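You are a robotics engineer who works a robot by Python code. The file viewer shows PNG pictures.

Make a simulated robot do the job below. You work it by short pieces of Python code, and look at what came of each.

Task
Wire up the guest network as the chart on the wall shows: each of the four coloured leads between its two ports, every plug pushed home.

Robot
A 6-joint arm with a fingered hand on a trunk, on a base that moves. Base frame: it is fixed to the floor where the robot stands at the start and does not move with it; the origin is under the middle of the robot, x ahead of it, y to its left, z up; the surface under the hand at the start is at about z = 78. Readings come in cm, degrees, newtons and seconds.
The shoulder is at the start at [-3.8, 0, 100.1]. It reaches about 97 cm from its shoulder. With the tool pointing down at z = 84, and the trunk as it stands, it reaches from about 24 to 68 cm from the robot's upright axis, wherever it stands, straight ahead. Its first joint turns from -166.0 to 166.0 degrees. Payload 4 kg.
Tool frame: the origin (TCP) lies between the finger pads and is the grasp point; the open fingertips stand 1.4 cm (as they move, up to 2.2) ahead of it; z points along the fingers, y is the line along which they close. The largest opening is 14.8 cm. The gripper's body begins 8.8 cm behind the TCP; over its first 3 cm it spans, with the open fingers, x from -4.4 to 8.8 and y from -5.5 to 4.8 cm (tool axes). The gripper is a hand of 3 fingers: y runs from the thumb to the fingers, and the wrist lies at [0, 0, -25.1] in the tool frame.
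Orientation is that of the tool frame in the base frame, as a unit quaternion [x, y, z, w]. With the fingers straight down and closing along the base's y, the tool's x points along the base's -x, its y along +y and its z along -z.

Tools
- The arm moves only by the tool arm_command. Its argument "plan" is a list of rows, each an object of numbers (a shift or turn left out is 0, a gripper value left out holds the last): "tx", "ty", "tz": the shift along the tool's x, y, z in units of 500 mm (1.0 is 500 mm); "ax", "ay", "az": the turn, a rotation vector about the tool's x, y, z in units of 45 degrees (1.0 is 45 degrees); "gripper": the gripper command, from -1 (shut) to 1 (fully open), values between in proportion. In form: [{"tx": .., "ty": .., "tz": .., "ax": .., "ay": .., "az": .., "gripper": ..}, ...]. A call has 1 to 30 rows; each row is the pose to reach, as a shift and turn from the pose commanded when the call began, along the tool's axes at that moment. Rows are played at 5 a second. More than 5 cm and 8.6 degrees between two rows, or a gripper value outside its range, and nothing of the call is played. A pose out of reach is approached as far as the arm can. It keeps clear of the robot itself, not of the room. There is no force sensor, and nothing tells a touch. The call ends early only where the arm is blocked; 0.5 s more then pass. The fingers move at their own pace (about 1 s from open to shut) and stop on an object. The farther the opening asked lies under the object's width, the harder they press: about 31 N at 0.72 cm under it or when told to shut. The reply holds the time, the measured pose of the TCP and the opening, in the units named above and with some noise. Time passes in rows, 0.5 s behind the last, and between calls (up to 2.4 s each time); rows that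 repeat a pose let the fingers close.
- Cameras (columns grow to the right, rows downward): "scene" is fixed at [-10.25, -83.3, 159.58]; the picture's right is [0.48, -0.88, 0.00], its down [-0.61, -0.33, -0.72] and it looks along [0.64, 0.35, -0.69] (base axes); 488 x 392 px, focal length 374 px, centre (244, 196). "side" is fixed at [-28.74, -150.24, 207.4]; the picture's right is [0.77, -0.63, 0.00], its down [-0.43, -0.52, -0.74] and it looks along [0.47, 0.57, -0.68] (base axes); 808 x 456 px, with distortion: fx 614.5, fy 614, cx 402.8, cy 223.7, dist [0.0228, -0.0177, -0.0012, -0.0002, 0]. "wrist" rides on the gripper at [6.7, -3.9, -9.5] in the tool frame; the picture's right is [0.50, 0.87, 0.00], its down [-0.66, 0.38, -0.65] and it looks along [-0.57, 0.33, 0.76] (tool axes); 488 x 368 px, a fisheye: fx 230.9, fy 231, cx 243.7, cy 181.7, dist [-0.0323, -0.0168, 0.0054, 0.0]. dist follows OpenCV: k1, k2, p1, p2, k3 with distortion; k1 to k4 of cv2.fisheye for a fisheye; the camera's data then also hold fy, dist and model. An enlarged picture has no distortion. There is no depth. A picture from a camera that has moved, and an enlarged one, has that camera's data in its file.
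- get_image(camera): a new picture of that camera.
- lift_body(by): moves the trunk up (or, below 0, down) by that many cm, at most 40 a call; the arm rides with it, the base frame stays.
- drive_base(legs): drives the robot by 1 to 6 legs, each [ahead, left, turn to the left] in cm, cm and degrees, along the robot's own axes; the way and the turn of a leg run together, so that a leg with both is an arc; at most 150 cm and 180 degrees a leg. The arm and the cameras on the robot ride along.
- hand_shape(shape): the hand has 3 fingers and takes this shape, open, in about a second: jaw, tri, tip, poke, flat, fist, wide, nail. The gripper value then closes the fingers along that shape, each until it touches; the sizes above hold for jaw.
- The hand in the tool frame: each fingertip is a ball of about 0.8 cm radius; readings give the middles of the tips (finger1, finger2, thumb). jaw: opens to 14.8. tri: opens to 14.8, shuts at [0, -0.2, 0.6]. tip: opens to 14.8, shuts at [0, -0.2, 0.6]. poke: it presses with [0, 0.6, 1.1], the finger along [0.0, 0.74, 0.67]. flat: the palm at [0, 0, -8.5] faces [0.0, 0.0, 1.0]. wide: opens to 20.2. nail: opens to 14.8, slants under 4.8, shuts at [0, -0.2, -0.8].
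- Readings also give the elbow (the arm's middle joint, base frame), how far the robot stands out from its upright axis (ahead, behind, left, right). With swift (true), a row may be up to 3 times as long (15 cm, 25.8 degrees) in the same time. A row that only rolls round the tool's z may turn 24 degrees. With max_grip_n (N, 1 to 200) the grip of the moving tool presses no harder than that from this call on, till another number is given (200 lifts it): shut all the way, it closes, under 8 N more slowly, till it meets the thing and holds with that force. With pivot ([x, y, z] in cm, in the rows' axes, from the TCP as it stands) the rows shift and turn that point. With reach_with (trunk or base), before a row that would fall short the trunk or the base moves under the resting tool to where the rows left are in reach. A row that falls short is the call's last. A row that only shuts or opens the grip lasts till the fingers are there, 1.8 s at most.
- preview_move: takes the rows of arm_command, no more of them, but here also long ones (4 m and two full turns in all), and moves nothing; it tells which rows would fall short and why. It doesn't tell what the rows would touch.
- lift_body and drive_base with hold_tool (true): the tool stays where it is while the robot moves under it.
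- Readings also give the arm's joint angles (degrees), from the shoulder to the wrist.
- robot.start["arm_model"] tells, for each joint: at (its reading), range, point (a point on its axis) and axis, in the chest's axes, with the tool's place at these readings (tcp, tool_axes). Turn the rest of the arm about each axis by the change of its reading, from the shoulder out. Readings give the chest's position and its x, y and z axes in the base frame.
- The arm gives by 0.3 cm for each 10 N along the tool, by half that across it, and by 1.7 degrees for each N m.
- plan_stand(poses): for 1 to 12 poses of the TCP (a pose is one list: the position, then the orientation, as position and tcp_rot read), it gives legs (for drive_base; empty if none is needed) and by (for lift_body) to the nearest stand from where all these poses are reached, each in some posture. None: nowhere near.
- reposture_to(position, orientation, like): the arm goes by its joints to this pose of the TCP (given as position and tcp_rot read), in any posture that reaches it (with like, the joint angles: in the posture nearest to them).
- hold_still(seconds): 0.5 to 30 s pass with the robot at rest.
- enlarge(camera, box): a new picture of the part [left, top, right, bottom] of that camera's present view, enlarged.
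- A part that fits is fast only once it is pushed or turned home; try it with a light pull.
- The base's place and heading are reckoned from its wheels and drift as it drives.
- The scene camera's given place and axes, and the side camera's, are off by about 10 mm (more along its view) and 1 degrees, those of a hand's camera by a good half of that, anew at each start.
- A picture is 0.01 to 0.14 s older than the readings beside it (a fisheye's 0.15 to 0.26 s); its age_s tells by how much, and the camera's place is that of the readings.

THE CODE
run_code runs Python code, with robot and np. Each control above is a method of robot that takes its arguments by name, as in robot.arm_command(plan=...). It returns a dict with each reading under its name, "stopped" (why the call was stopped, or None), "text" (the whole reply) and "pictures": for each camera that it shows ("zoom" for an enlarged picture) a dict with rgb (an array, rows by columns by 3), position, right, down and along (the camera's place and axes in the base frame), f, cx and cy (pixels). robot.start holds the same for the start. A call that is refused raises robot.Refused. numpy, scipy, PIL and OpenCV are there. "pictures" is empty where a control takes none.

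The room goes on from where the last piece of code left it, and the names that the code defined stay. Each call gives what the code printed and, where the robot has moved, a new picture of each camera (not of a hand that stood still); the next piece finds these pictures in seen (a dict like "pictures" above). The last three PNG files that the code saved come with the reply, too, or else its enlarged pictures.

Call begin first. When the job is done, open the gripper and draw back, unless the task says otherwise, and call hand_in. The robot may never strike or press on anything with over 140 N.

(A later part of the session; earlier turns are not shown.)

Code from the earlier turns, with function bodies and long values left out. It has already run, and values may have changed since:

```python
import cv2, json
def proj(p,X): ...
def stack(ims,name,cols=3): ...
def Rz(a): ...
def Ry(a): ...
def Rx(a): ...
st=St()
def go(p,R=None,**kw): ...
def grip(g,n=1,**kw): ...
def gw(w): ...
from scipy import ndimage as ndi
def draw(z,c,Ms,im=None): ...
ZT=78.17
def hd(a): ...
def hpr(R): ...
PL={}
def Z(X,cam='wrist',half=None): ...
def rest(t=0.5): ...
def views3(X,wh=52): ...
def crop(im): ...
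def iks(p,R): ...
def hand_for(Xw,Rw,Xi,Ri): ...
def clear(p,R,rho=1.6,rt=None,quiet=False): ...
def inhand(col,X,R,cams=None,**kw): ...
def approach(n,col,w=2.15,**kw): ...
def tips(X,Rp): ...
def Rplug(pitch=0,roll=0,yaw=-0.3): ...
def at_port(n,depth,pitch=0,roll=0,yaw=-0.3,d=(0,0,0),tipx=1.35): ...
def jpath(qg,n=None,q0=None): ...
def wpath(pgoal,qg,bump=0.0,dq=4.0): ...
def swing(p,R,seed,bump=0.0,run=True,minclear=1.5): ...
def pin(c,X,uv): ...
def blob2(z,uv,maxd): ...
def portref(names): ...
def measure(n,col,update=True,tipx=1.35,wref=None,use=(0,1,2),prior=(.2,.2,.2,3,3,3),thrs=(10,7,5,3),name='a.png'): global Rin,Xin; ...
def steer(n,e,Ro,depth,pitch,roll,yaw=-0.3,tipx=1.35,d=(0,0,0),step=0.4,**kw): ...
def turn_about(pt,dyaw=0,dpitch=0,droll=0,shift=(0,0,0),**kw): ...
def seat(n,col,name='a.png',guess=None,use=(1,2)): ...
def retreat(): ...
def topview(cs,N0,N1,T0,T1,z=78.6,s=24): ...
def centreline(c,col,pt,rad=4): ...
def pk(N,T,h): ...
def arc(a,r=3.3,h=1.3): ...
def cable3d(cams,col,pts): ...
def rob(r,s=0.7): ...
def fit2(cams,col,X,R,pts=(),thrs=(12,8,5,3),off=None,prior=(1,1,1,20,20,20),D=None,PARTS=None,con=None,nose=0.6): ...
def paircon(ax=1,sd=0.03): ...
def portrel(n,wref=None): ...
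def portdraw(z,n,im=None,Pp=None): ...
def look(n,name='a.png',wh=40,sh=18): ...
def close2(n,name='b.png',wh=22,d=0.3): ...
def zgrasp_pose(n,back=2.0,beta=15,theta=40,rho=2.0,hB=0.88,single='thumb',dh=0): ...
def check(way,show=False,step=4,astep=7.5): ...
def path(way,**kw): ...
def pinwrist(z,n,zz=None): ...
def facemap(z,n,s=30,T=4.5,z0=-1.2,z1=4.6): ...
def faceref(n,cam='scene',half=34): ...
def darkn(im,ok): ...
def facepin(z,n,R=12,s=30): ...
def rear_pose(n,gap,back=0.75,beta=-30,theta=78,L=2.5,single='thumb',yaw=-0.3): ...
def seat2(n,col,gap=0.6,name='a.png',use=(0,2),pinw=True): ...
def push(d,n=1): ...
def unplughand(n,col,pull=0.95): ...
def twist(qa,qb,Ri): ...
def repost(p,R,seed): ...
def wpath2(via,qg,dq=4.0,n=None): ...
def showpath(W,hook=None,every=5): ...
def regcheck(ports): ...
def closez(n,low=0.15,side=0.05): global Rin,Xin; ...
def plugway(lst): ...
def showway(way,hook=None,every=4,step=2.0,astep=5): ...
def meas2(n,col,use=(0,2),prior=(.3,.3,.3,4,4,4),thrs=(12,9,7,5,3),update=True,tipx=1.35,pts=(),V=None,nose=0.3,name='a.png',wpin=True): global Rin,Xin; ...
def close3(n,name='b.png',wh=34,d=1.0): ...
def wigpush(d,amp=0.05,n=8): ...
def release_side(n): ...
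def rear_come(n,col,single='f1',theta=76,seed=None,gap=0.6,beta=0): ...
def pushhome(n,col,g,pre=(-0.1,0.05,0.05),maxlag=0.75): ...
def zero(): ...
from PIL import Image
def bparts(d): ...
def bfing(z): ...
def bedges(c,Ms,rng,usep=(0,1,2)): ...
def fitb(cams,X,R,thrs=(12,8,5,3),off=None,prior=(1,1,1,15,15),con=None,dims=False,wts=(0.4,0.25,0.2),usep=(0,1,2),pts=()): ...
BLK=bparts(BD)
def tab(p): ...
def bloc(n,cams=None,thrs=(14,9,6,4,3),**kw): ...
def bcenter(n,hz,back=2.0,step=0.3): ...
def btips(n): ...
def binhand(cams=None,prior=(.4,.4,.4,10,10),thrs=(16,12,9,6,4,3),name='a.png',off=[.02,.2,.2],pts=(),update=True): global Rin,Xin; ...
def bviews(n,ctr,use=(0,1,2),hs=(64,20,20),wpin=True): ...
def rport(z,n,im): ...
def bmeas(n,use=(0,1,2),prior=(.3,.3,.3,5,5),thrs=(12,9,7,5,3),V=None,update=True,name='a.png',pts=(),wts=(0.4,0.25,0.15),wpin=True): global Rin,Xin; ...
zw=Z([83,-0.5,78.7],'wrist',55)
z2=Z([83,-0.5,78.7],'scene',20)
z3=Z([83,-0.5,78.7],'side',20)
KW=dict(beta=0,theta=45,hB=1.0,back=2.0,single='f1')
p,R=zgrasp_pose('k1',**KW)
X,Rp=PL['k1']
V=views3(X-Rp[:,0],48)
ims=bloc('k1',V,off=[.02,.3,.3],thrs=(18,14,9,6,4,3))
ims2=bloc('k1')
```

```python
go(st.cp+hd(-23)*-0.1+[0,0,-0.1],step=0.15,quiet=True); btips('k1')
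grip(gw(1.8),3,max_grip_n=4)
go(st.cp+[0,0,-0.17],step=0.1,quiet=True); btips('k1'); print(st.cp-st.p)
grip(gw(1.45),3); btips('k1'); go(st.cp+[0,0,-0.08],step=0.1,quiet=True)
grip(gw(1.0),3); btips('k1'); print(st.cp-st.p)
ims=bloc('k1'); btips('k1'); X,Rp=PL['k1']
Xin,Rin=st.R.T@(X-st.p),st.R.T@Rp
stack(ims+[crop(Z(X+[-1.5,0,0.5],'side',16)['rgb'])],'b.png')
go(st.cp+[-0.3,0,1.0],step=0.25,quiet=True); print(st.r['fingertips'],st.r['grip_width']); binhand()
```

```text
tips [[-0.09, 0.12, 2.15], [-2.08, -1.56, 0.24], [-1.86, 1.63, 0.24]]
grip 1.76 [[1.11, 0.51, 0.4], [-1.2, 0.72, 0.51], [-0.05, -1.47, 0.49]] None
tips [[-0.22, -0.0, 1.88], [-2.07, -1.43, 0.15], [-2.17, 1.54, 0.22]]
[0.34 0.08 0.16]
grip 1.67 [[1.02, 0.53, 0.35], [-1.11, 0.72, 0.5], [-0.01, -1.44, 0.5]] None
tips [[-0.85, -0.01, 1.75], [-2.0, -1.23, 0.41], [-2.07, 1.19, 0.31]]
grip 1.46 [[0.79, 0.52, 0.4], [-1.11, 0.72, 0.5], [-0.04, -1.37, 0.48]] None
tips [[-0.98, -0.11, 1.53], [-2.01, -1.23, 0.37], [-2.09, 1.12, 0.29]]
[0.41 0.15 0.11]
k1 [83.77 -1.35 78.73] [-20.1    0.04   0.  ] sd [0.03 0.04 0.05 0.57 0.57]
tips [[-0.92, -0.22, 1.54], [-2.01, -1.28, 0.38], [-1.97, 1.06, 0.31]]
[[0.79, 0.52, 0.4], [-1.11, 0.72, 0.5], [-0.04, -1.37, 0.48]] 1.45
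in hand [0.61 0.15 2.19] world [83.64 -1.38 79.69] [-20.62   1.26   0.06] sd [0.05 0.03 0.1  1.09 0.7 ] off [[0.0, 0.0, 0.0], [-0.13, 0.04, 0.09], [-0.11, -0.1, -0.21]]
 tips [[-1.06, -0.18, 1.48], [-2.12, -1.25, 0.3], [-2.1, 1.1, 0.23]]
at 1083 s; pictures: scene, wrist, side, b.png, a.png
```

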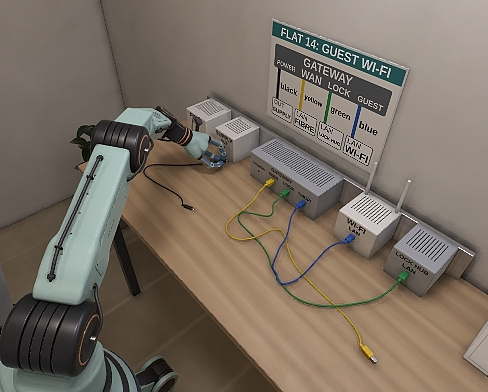

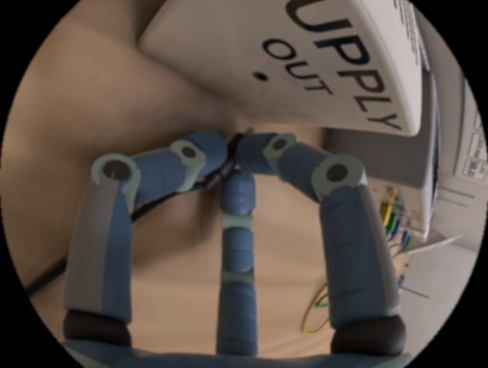

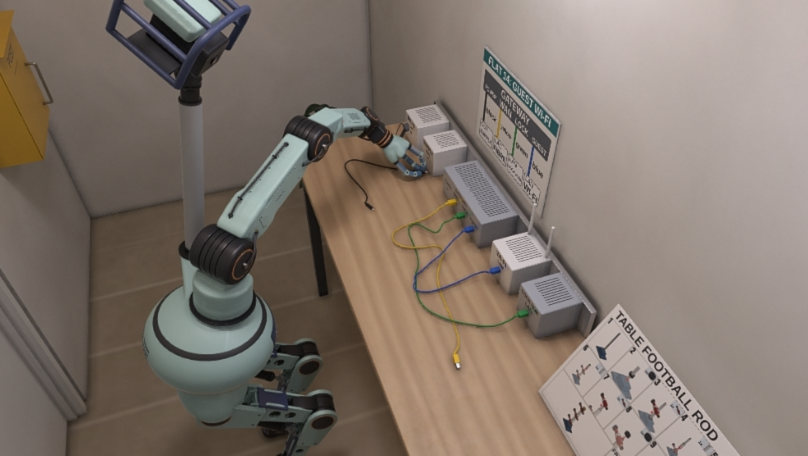

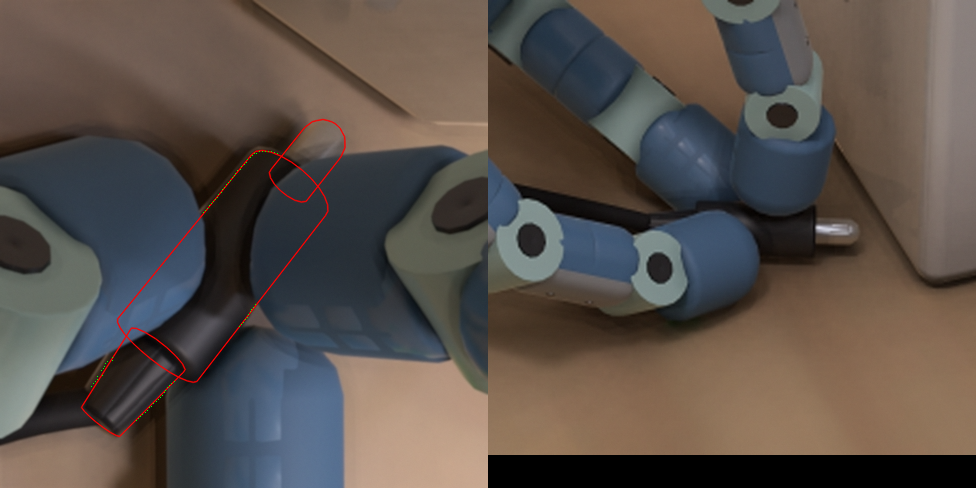

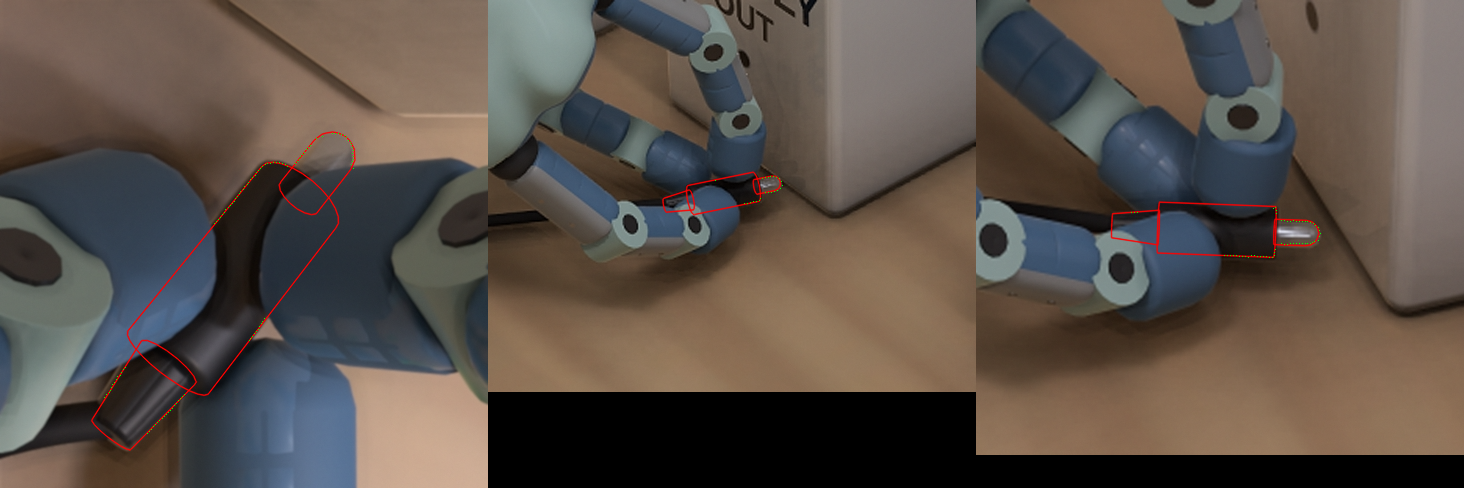

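```python
Rw=st.R@Rin; print(hpr(Rw)); Rin=Rin@Rx(-hpr(Rw)[2])
way=plugway([([80,-1.5,81.5],-28,1,0),([73,-3,82],-60,1,0),([66,-4,81.8],-90,1,0),([61,-3.0,81.2],-110,1,0)])
showway(way)
```

```text
[-20.62   1.26   0.06]
[81. -1. 82.] j [-45.  56.  56. 118. -59. -18.] e 0.0 hpr [-23.   1.   0.] clear [1.6 2.7] 
[76. -1. 83.] j [-48.  58.  51. 123. -73. -11.] e 0.0 hpr [-37.   1.   0.] clear [2.8 7.1] 
[73. -1. 83.] j [-50.  66.  33. 129. -91.  -5.] e 0.0 hpr [-55.   1.   0.] clear [3.1 8.2] 
[69. -2. 83.] j [ -50.   76.   12.  134. -110.    2.] e 1.0 hpr [-75.   1.   0.] clear [3.  9.6] 
[65. -2. 83.] j [ -49.   76.   12.  144. -119.   19.] e 2.3 hpr [-95.   1.   0.] clear [ 2.8 11.9] 
[62. -1. 82.] j [ -48.   76.   12.  154. -124.   35.] e 2.7 hpr [-110.    1.    0.] clear [ 2.3 14.3] 
rows 20 max jump 13.860996158728303
at 1083 s; pictures: none, as the robot has not moved
```

```python
way=plugway([([80,-1.5,81.2],-25,1,0),([73,-3,81.5],-35,1,0),([66,-4,81.5],-42,1,0),([63,-4.0,81.0],-45,1,0)])
showway(way); path(way,step=1.2,astep=3); rest(); print(st.r['fingertips'],st.r['grip_width'])
zw=Z([62,-3,78.5],'wrist',75); z2=Z([62,-2,78.5],'scene',40); z3=Z([62,-2,78.5],'side',36)
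stack([zw['rgb'],z2['rgb'],crop(z3['rgb'])],'a.png')
Image.fromarray(np.hstack([topview(zw,56,68,-10,4,z=78.37,s=45),topview(z2,56,68,-10,4,z=78.37,s=45)])).save('b.png')
```

```text
[81. -1. 81.] j [-45.  55.  57. 118. -58. -18.] e 0.0 hpr [-22.   1.   0.] clear [1.5 2.7] 
[75. -1. 82.] j [-49.  51.  66. 118. -64.  -7.] e 0.0 hpr [-30.   1.   0.] clear [2.5 8.8] 
[68. -2. 83.] j [-53.  47.  74. 121. -70.   4.] e 0.0 hpr [-38.   1.   0.] clear [ 2.6 14.9] 
[62. -3. 82.] j [-57.  46.  80. 125. -75.  14.] e 0.0 hpr [-45.   1.   0.] clear [ 2.1 20.1] 
rows 13 max jump 3.366416867108505
at [61.1  -2.59 81.92] err [-0.44  0.06 -0.2 ] [0.21 0.19 0.25] w 1.15 j [-57.5, 45.7, 0.0, 80.5, 124.6, -74.5, 14.1]
rest [61.13 -2.6  81.89] fk [61.25 -2.59 81.99] cmd [61.54 -2.65 82.12]
[[0.54, 0.45, 0.23], [-1.15, 0.62, 0.49], [0.09, -1.4, 0.64]] 1.15
at 1087 s; pictures: scene, wrist, side, a.png, b.png
```

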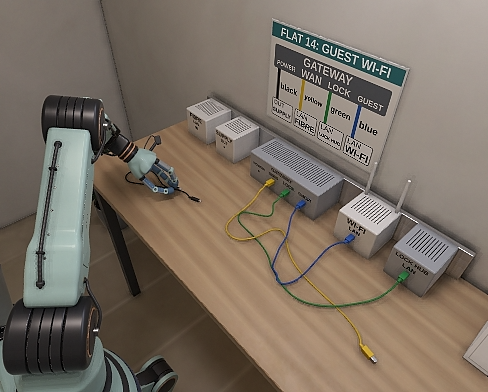

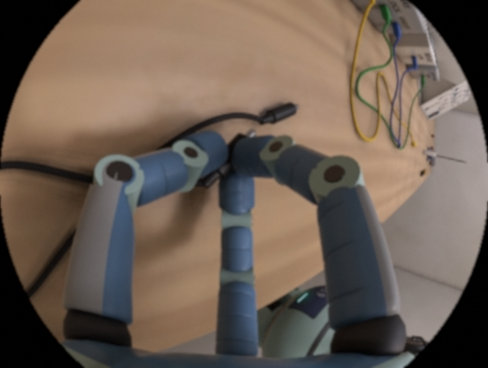

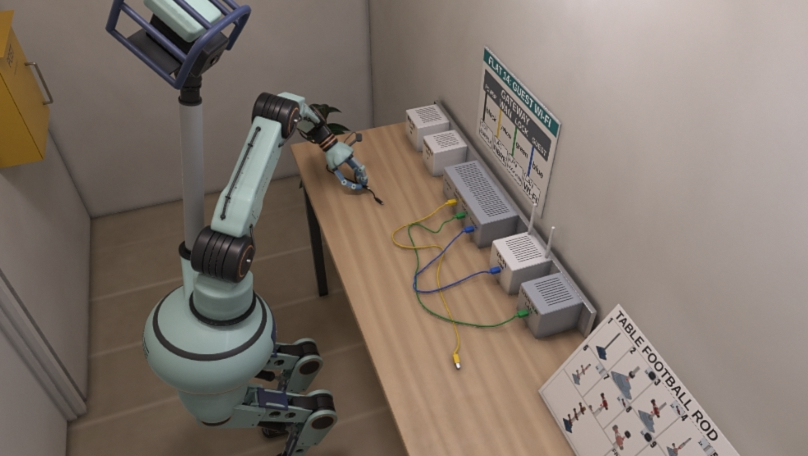

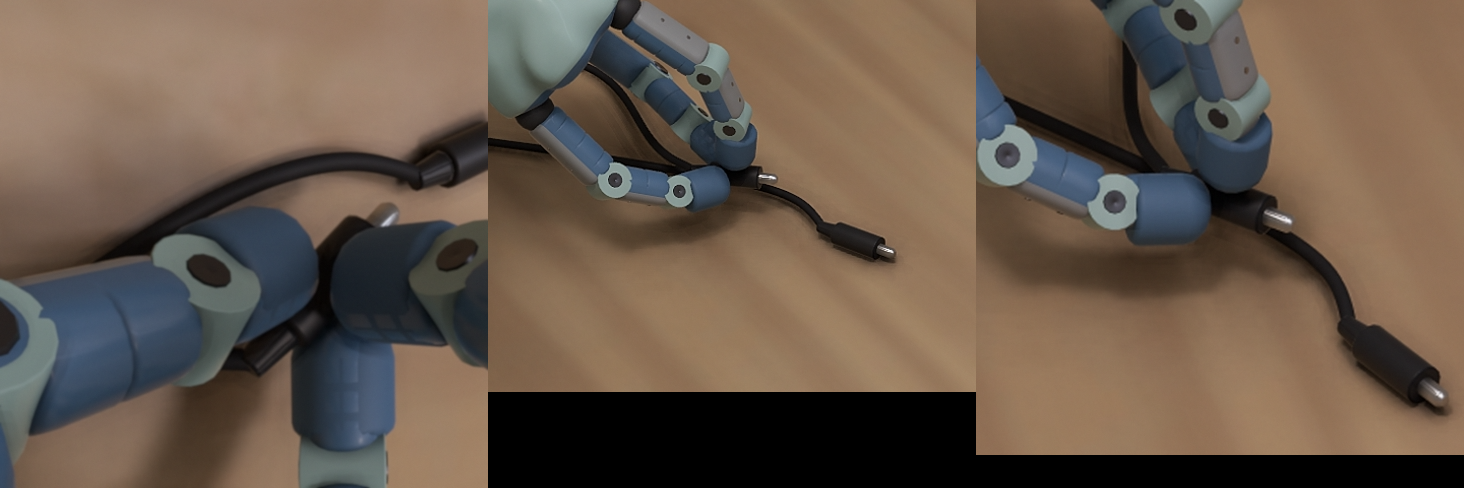

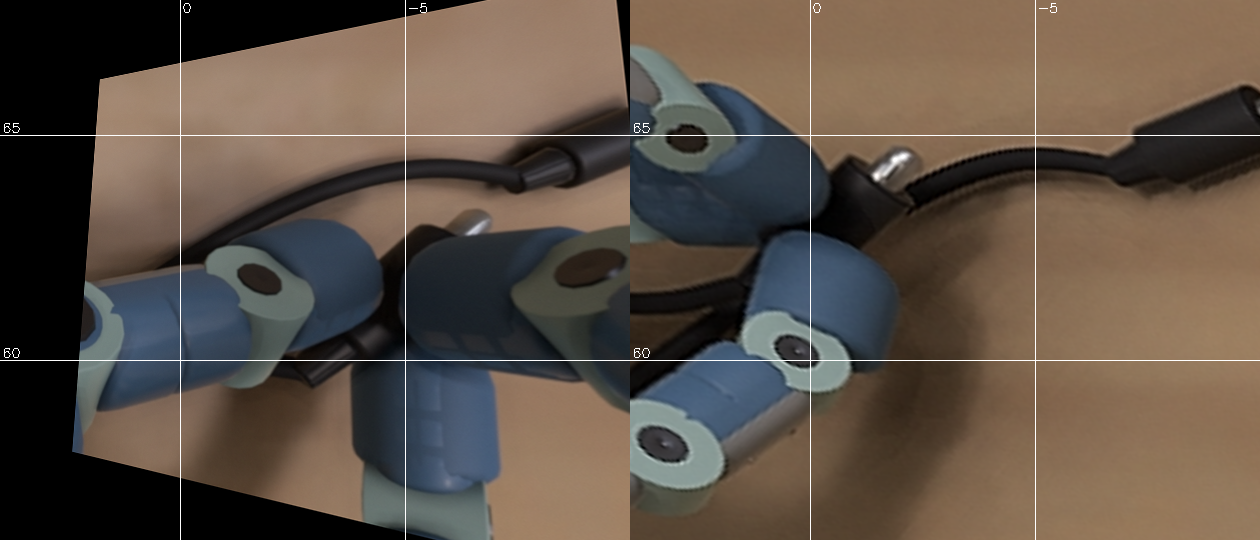

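```python
BW=[1,4]
binhand(prior=(.6,.6,.6,20,15),thrs=(24,18,12,9,6,4,3))
def cable_pts(z,N0,N1,T0,T1,zc=78.38,s=45):
    Ns=np.arange(N1,N0,-1/s); Ts=np.arange(T1,T0,-1/s); NN,TT=np.meshgrid(Ns,Ts,indexing='ij'); X=np.stack([NN.ravel(),TT.ravel(),np.full(NN.size,zc)],1)
    uv=proj(z,X).astype(np.float32).reshape(*NN.shape,2); im=cv2.remap(z['rgb'],uv[...,0],uv[...,1],cv2.INTER_CUBIC).astype(float)
    m=(im.max(2)<70)&(np.abs(im[...,0]-im[...,2])<12); out=[]
    for j in range(0,len(Ts),s//2):
        L,k=ndi.label(m[:,j]); runs=[np.where(L==i)[0] for i in range(1,k+1)]; out.append((round(Ts[j],2),[(round(Ns[r].mean(),2),round(len(r)/s,2)) for r in runs if len(r)>8]))
    return out
for r_ in cable_pts(zw,61,66,-7,0): print(r_)
```

```text
in hand [0.6  0.2  2.33] world [62.62 -4.05 80.67] [-48.2    1.36  -0.06] sd [0.06 0.03 0.1  1.25 0.76] off [[0.0, -0.0, 0.0], [-0.05, 0.04, 0.11], [-0.03, -0.04, -0.29]]
 tips [[-1.46, -0.26, 1.51], [-2.22, -1.26, 0.34], [-2.09, 1.11, 0.28]]
(np.float64(0.0), [(np.float64(62.28), 0.27)])
(np.float64(-0.49), [(np.float64(62.46), 0.53)])
(np.float64(-0.98), [(np.float64(62.76), 0.47)])
(np.float64(-1.47), [(np.float64(62.98), 0.56)])
(np.float64(-1.96), [(np.float64(63.19), 0.62), (np.float64(61.79), 0.27)])
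(np.float64(-2.44), [(np.float64(63.47), 0.47)])
(np.float64(-2.93), [(np.float64(63.68), 0.44)])
(np.float64(-3.42), [(np.float64(63.86), 0.4)])
(np.float64(-3.91), [(np.float64(64.0), 0.42)])
(np.float64(-4.4), [(np.float64(64.12), 0.4), (np.float64(61.27), 0.51)])
(np.float64(-4.89), [(np.float64(64.21), 0.4), (np.float64(61.64), 1.27)])
(np.float64(-5.38), [(np.float64(64.26), 0.4), (np.float64(62.44), 0.82)])
(np.float64(-5.87), [(np.float64(64.27), 0.38), (np.float64(62.53), 0.69)])
(np.float64(-6.36), [(np.float64(64.22), 0.38), (np.float64(62.54), 0.44), (np.float64(62.16), 0.29)])
(np.float64(-6.84), [(np.float64(64.16), 0.42), (np.float64(62.44), 0.73)])
at 1087 s; pictures: a.png
```

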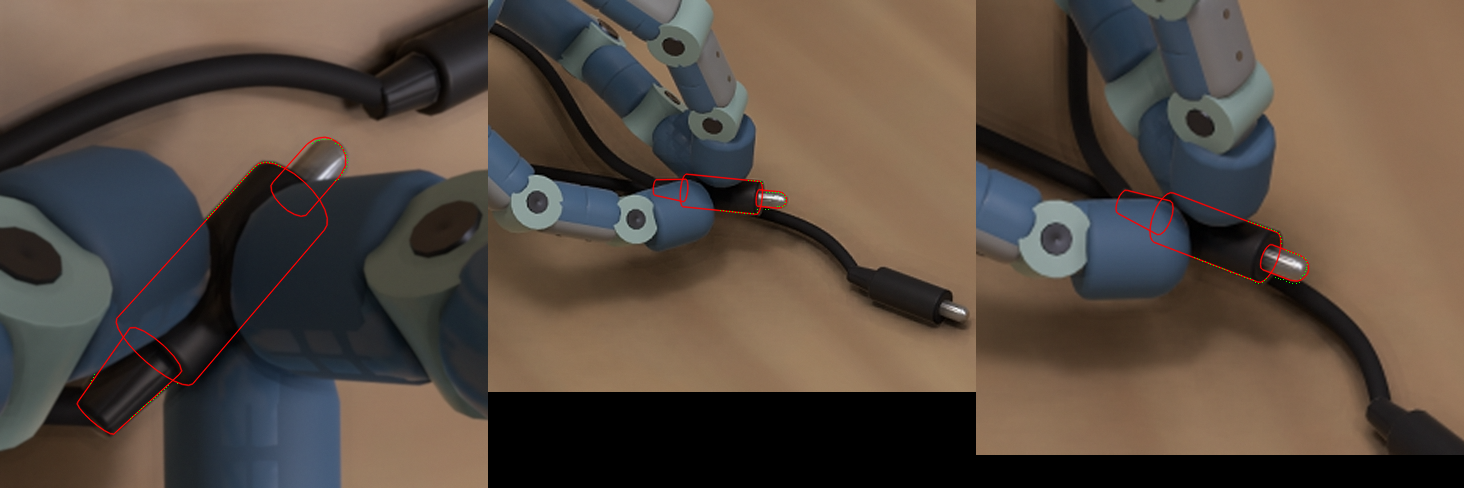

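```python
cr=np.array([63.78,-3.2,ZT+0.97]); h=-35
Rw=Rz(h)@Ry(4); Xw=cr+Rw[:,0]*2.05
p,R=hand_for(Xw,Rw,Xin,Rin); off=st.cp-st.p; print(off)
go(p+[0,0,0.9],R,step=0.6,astep=3,quiet=True); rest(); print('pinch at',st.p+st.R@(Xin-Rin[:,0]*2.05),'want',cr)
d=cr+[0,0,0.15]-(st.p+st.R@(Xin-Rin[:,0]*2.05)); go(st.cp+d,step=0.2,quiet=True); rest(); print('pinch at',st.p+st.R@(Xin-Rin[:,0]*2.05),st.r['fingertips'])
binhand(thrs=(12,9,6,4,3))
zw=Z(cr,'wrist',70); tv=topview(zw,60,68,-8,1,z=78.38,s=70)
X,Rp=st.p+st.R@Xin,st.R@Rin
for b in np.arange(0,3.6,0.5):
    q=X-Rp[:,0]*b; cv2.circle(tv,(int((1-q[1])*70),int((68-q[0])*70)),3,(255,0,0) if b!=2 else (0,255,0),-1)
Image.fromarray(tv).save('b.png')
```

```text
[ 0.42 -0.05  0.23]
rest [63.37 -3.45 81.17] fk [63.42 -3.34 81.06] cmd [63.72 -3.33 81.21]
pinch at [63.43 -3.31 80.  ] want [63.78 -3.2  79.14]
rest [63.69 -3.25 80.31] fk [63.81 -3.28 80.25] cmd [64.07 -3.23 80.5 ]
pinch at [63.74 -3.12 79.14] [[0.54, 0.45, 0.23], [-1.19, 0.81, 0.5], [-0.02, -1.28, 0.49]]
in hand [0.55 0.24 2.4 ] world [65.42 -4.35 78.92] [-36.4    1.02  -0.22] sd [0.06 0.03 0.09 1.03 0.7 ] off [[0.0, -0.0, 0.0], [-0.09, 0.06, 0.12], [0.01, -0.05, -0.14]]
 tips [[-1.4, -0.24, 1.65], [-2.14, -1.45, 0.56], [-2.26, 0.94, 0.55]]
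at 1091 s; pictures: scene, wrist, side, a.png, b.png
```

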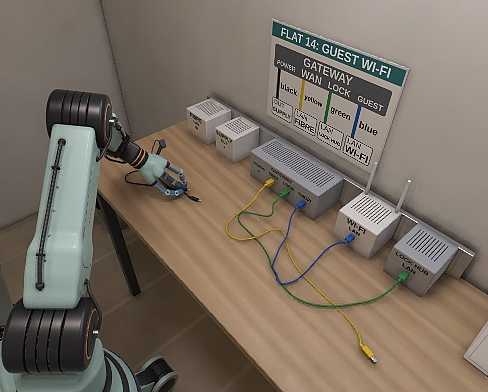

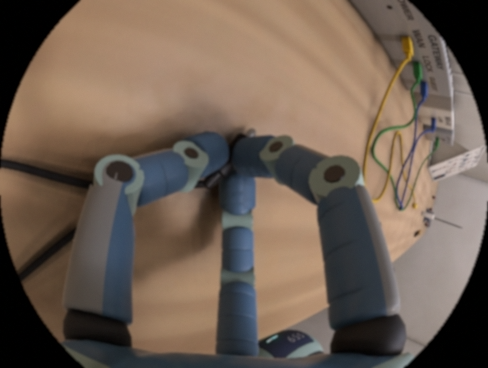

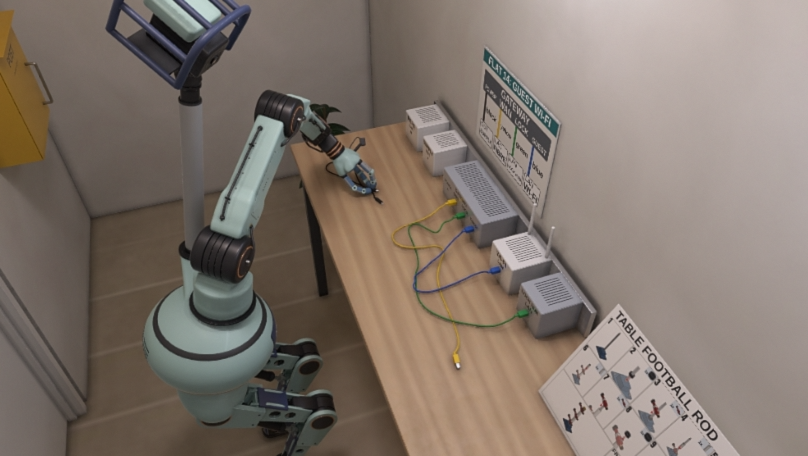

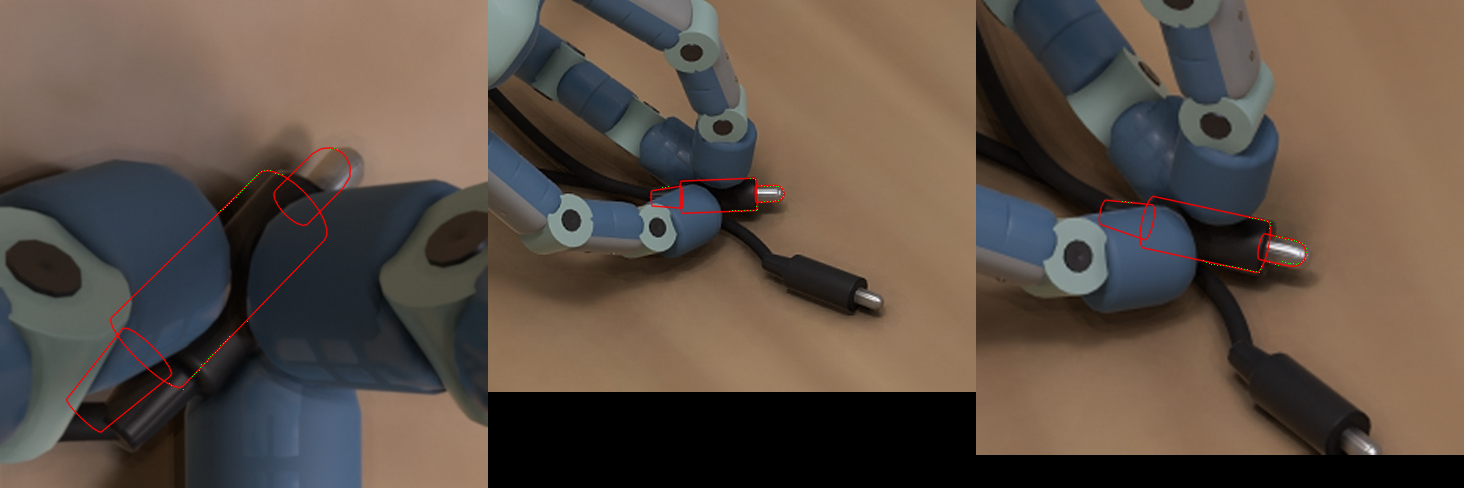

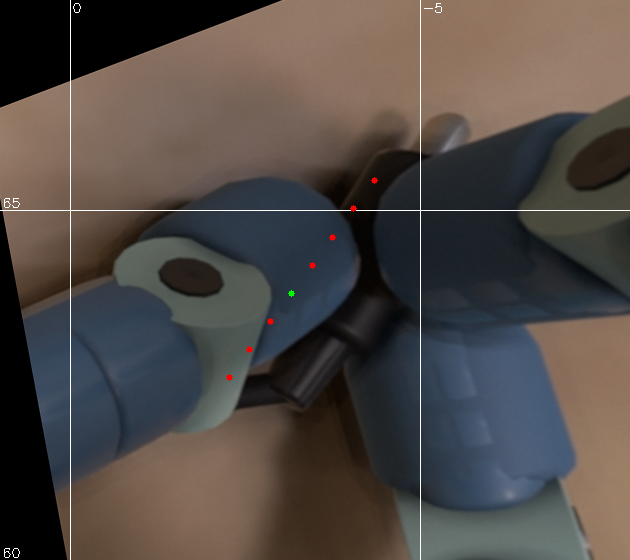

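```python
grip(gw(1.7),2); grip(gw(2.15),3); rest()
X,Rp=st.p+st.R@Xin,Rz(-31)@Ry(6)
BW=[0.8,6]
def bfree(n,cams=None,thrs=(20,14,9,6,4,3),off=[.02,.2,.2],prior=(.6,.6,.3,10,12),name='a.png',con=None):
    X,R=PL[n]; V=cams or views3(X-R[:,0]*0.9,48); bfree.V=V
    Xo,Ro,ims=fitb(V,X,R,thrs=thrs,prior=prior,off=off[:len(V)],wts=(0.4,0.3,0.12),con=con); PL[n]=(Xo,Ro); print(n,Xo,'h %.2f'%(Xo[2]-ZT),hpr(Ro),'sd',fitb.sd,'off',fitb.off.round(2).tolist()); btips(n)
    stack([crop(i) for i in ims],name)
PL['k1']=(X,Rp); bfree('k1')
```

```text
grip 1.59 [[0.77, 0.5, 0.29], [-1.36, 0.71, 0.52], [-0.05, -1.64, 0.5]] None
grip 2.22 [[1.49, 0.87, 0.47], [-1.46, 1.0, 0.48], [-0.02, -1.75, 0.46]] None
rest [63.69 -3.25 80.3 ] fk [63.81 -3.28 80.25] cmd [64.07 -3.23 80.5 ]
k1 [65.23 -4.79 78.6 ] h 0.43 [-48.1   20.06  -3.91] sd [0.04 0.07 0.1  0.91 0.68] off [[-0.0, 0.0, 0.0], [0.02, -0.02, 0.0], [0.14, 0.02, 0.09]]
tips [[-1.33, 0.11, 2.18], [-2.15, -1.71, -0.12], [-2.97, 1.27, -0.19]]
at 1094 s; pictures: scene, wrist, side, a.png
```

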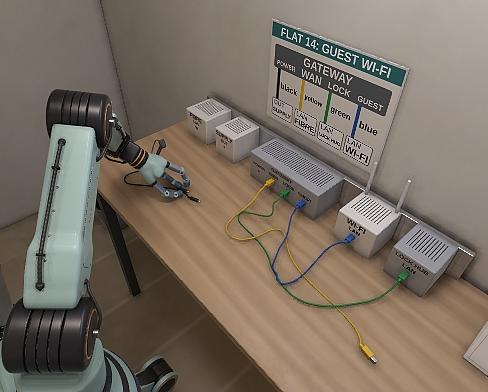

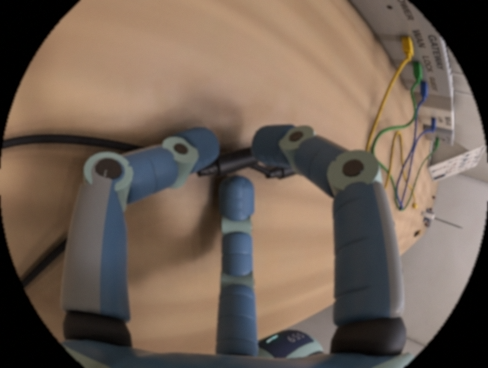

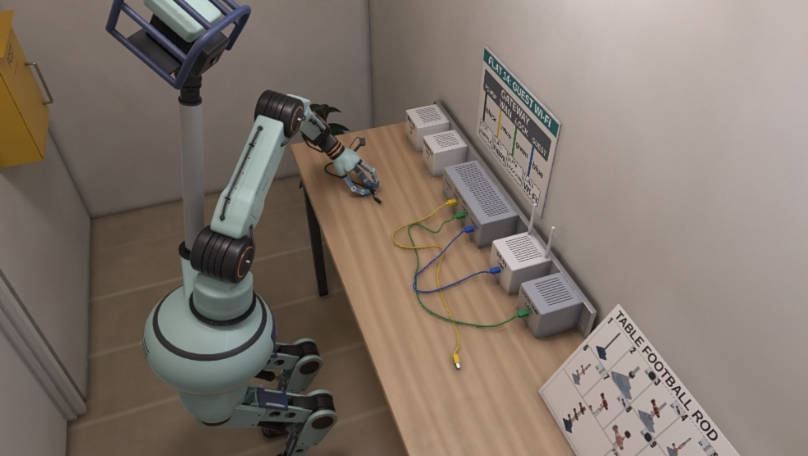

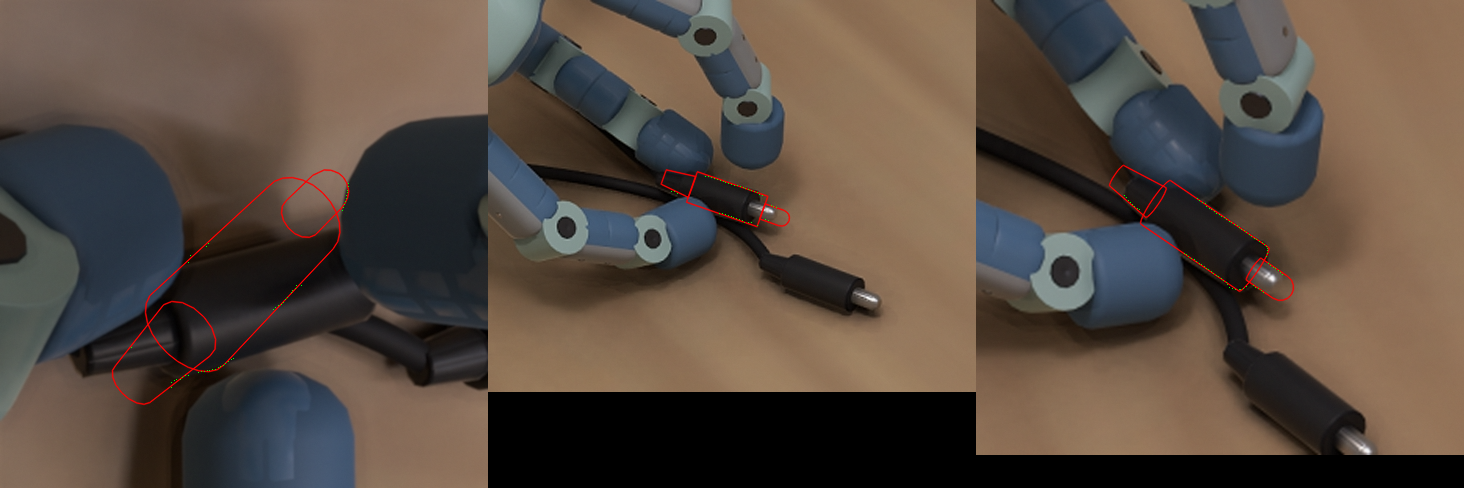

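```python
PL['k1']=(np.array([64.6,-4.7,78.8]),Rz(-63)@Ry(3)); bfree('k1',bfree.V,prior=(.6,.6,.3,10,15),thrs=(26,20,14,9,6,4,3))
z2=Z([62,0,78.5],'scene',45); z3=Z([62,0,78.5],'side',45)
stack([cv2.resize(z2['rgb'],None,fx=1.5,fy=1.5),cv2.resize(crop(z3['rgb']),None,fx=1.5,fy=1.5)],'b.png')
```

```text
k1 [64.29 -4.66 78.99] h 0.82 [-70.98  -6.72   0.26] sd [0.02 0.06 0.08 1.11 0.42] off [[0.01, -0.0, -0.0], [-0.33, 0.01, -0.18], [-0.56, 0.3, 0.15]]
tips [[0.11, 0.9, 2.09], [-0.73, -1.52, 0.43], [-2.65, 0.89, 0.68]]
at 1094 s; pictures: a.png, b.png
```

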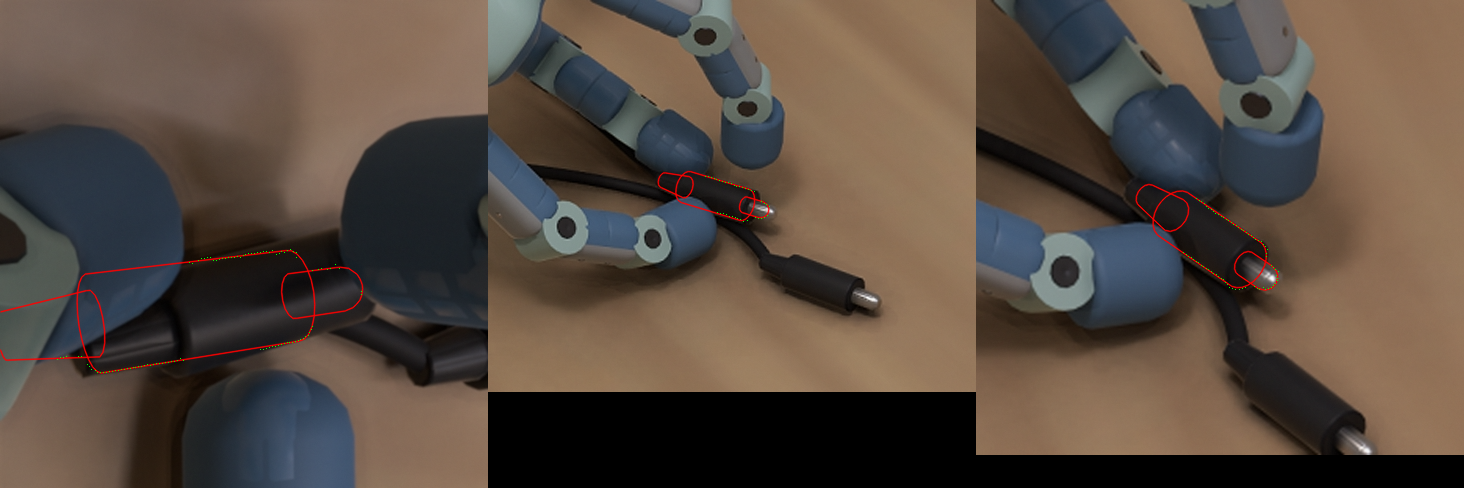

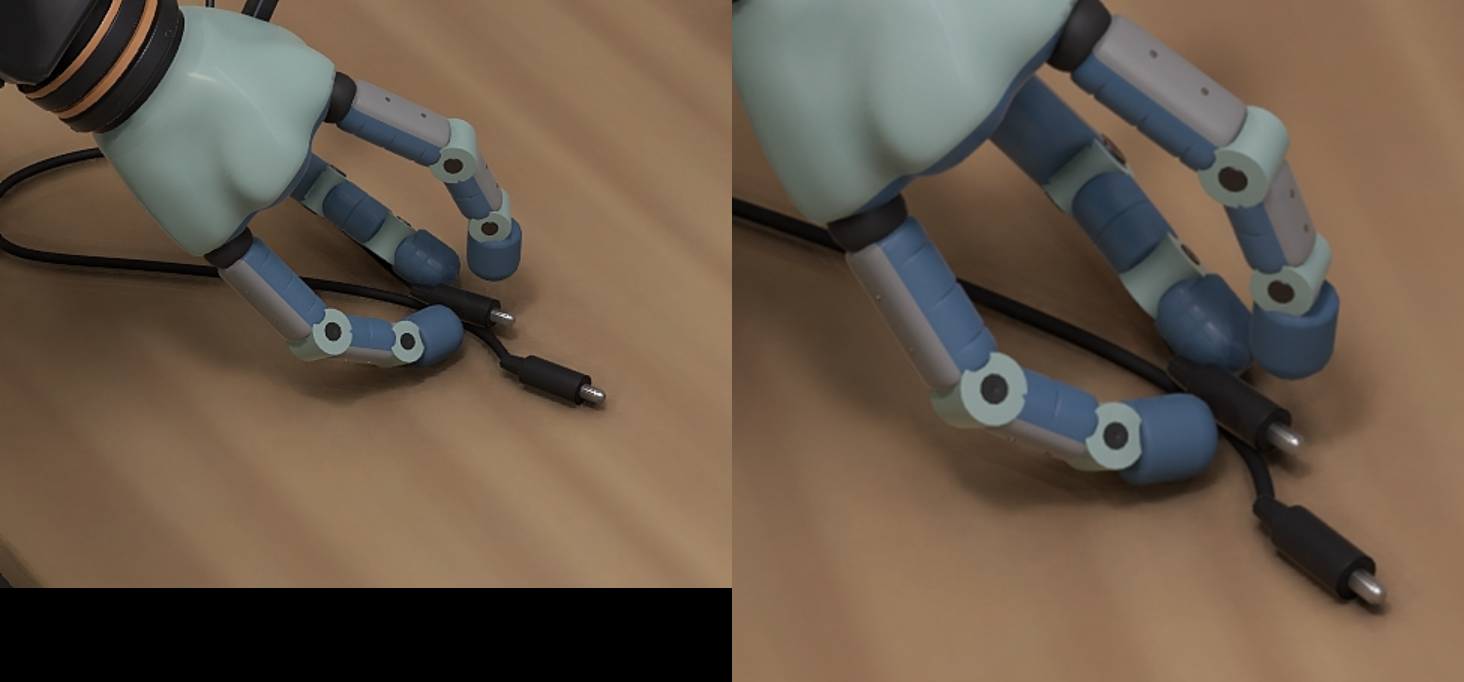

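```python
go(st.cp+[0,0,2.0],step=0.4,quiet=True); grip(gw(4),2)
PL['k1']=(np.array([64.9,-5.2,78.72]),Rz(-62))
KW=dict(beta=0,theta=45,hB=1.0,back=2.0,single='f1')
p,R=zgrasp_pose('k1',**KW); print(iks(p,R))
go(p+[0,0,1.6],R,step=0.8,astep=4,quiet=True); rest()
BW=[0.6,7]
X,Rp=PL['k1']; V=views3(X-Rp[:,0],55)
stack([draw(z,z,[m@Rp.T+X for m in BLK]) if k<2 else crop(draw(z,z,[m@Rp.T+X for m in BLK])) for k,z in enumerate(V)],'a.png')
Image.fromarray(topview(V[0],60,69,-9,1,z=78.7,s=70)).save('b.png')
```

```text
grip 4.19 [[2.39, 1.46, 0.64], [-2.35, 1.41, 0.6], [-0.01, -2.74, 0.6]] None
[[-53, 54, 0, 65, -49, 83, -165], [-53, 54, 0, 65, 131, -83, 15]]
rest [63.61 -3.55 81.44] fk [63.8  -3.58 81.51] cmd [64.   -3.51 81.7 ]
at 1098 s; pictures: scene, wrist, side, a.png, b.png
```

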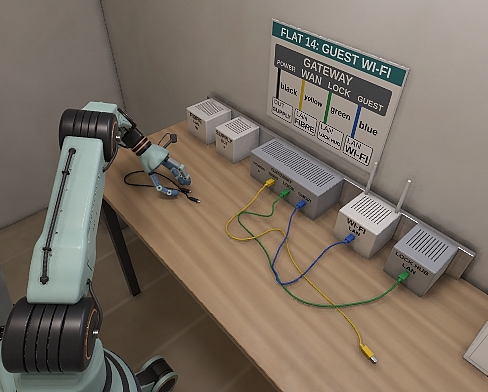

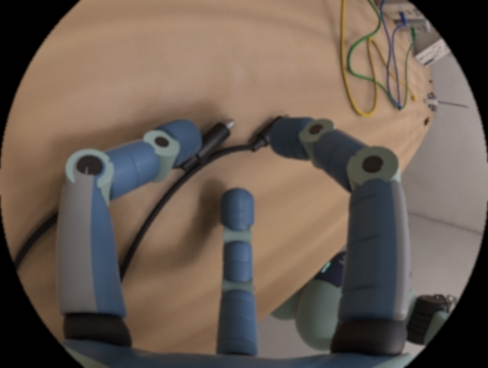

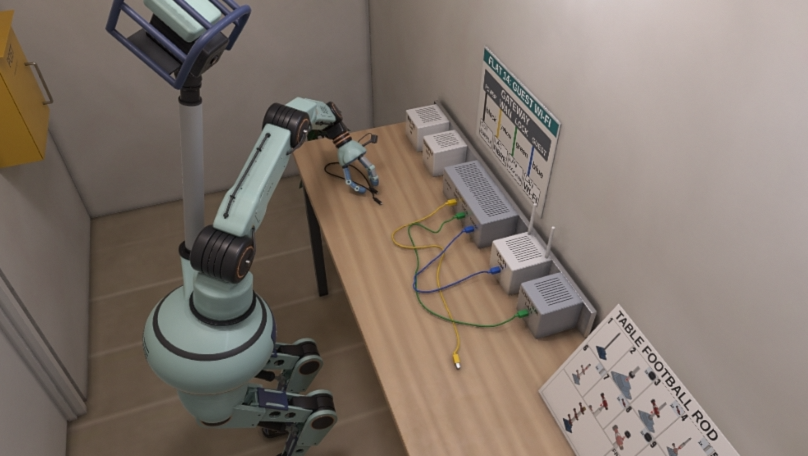

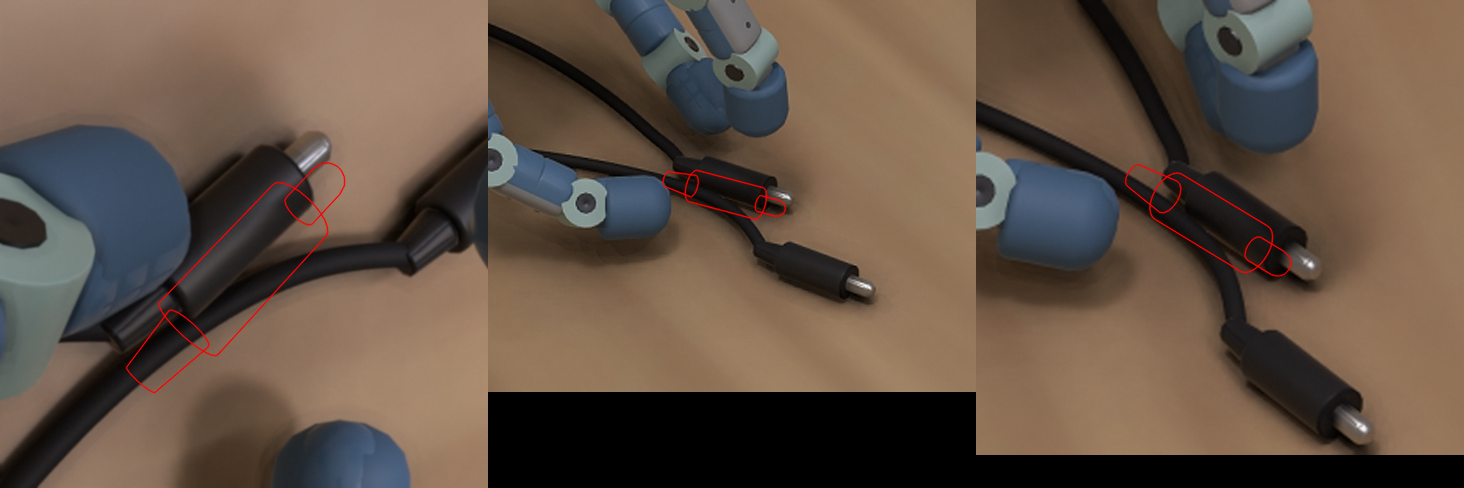

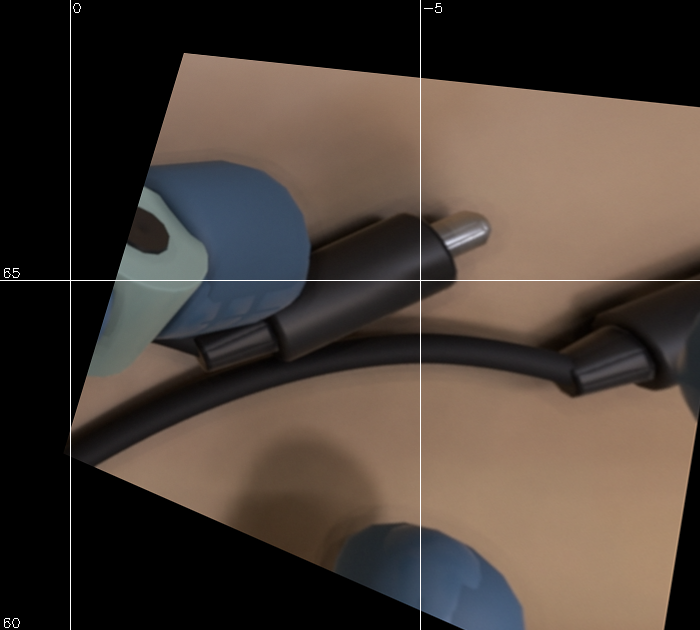

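```python
PL['k1']=(np.array([65.42,-5.15,78.72]),Rz(-63)); ims=bloc('k1',V,off=[.02,.2,.2],thrs=(10,7,5,4,3),prior=(.2,.2,.2,3,3))
X,Rp=PL['k1']; grip(gw(2.5),3)
p,R=zgrasp_pose('k1',**KW); go(p+[0.25,0,1.2]+hd(27)*-0.1,R,step=0.5,quiet=True); rest(); btips('k1')
bcenter('k1',0.9,back=2.15); btips('k1')
V=views3(X-Rp[:,0],50)
stack([crop(draw(z,z,[m@Rp.T+X for m in BLK])) for k,z in enumerate(V)],'a.png')
```

```text
k1 [65.43 -5.06 78.71] [-65.59   0.    -0.  ] sd [0.02 0.04 0.04 0.44 0.37]
grip 2.43 [[1.73, 1.04, 0.64], [-1.7, 0.91, 0.63], [0.06, -2.09, 0.55]] None
rest [64.49 -3.4  81.14] fk [64.53 -3.37 81.03] cmd [64.79 -3.36 81.3 ]
tips [[-0.02, -0.19, 3.41], [-2.16, -1.8, 1.27], [-2.23, 1.52, 1.3]]
shift [ 0.15  0.02 -0.92]
rest [64.7  -3.44 80.23] fk [64.74 -3.42 80.14] cmd [64.94 -3.35 80.38]
tips [[0.1, -0.03, 2.5], [-2.04, -1.64, 0.36], [-2.1, 1.69, 0.39]]
at 1103 s; pictures: scene, wrist, side, a.png
```

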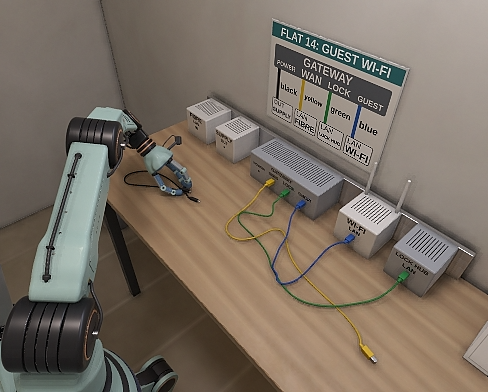

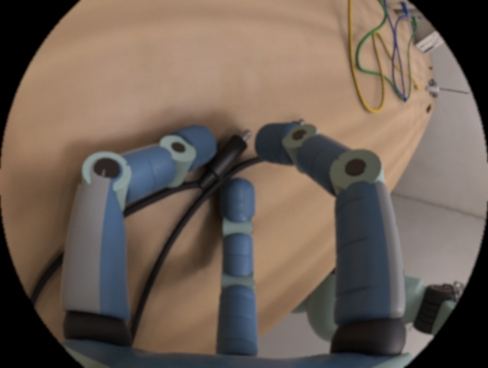

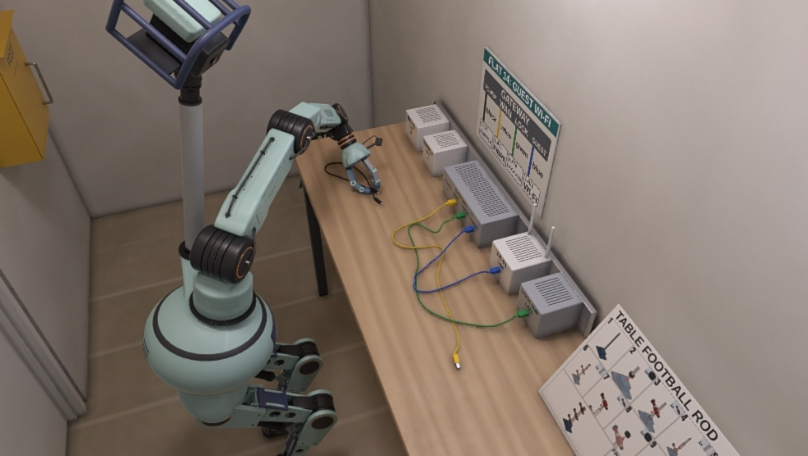

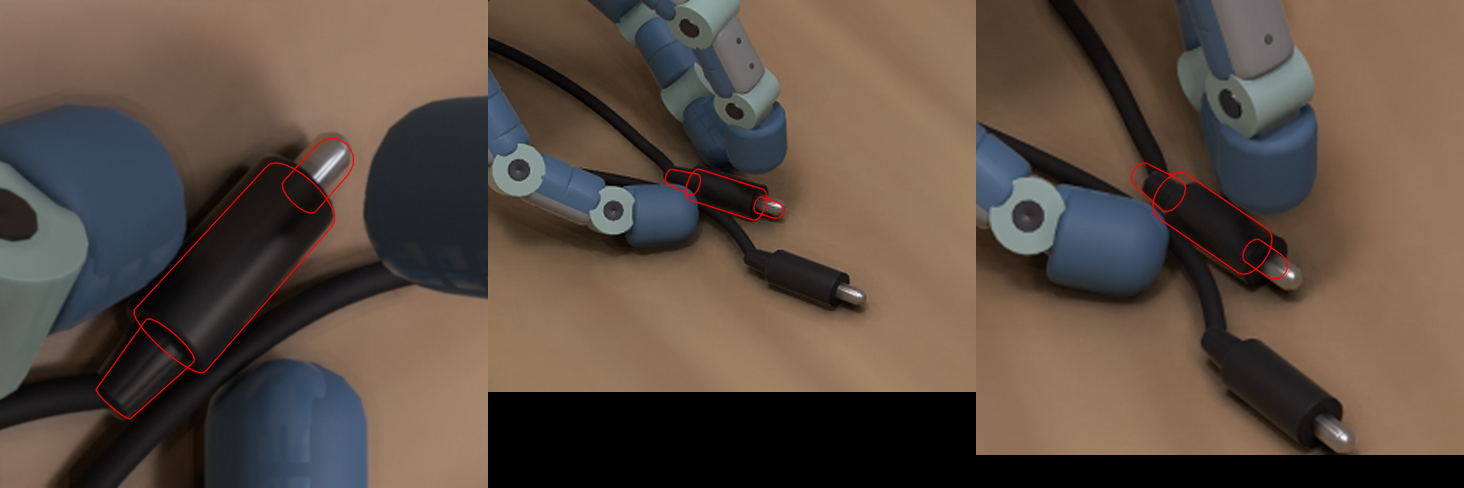

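```python
go(st.cp+[0,0,-0.15],step=0.1,quiet=True); btips('k1')
grip(gw(2.1),3,max_grip_n=4); go(st.cp+[0,0,-0.15],step=0.1,quiet=True); btips('k1')
grip(gw(1.75),3); go(st.cp+[0,0,-0.15],step=0.1,quiet=True); btips('k1'); print(st.cp-st.p)
grip(gw(1.4),3); go(st.cp+[0,0,-0.1],step=0.1,quiet=True); btips('k1'); print(st.cp-st.p)
BW=[0.8,6]; bfree('k1',thrs=(14,9,6,4,3))
```

```text
tips [[0.09, -0.02, 2.48], [-2.04, -1.62, 0.32], [-2.11, 1.7, 0.36]]
grip 2.05 [[1.51, 0.95, 0.63], [-1.62, 0.86, 0.61], [0.02, -1.8, 0.58]] None
tips [[-0.14, -0.14, 2.16], [-2.12, -1.69, 0.21], [-2.08, 1.43, 0.3]]
grip 1.94 [[1.03, 0.62, 0.31], [-1.41, 0.81, 0.46], [0.01, -1.47, 0.53]] None
tips [[-0.57, -0.15, 1.81], [-1.86, -1.63, 0.4], [-1.78, 1.14, 0.28]]
[0.32 0.28 0.05]
grip 1.88 [[0.83, 0.6, 0.34], [-1.38, 0.78, 0.48], [0.09, -1.55, 0.39]] None
tips [[-0.67, -0.23, 1.6], [-1.86, -1.5, 0.21], [-1.87, 1.06, 0.37]]
[0.31 0.28 0.  ]
k1 [65.37 -5.08 78.67] h 0.50 [-64.74  -7.23  -0.05] sd [0.04 0.05 0.09 1.54 0.88] off [[-0.0, 0.0, 0.0], [0.09, 0.04, 0.09], [-0.05, -0.08, -0.11]]
tips [[-0.46, -0.17, 1.71], [-1.83, -1.42, 0.48], [-1.78, 1.14, 0.64]]
at 1113 s; pictures: scene, wrist, side, a.png
```

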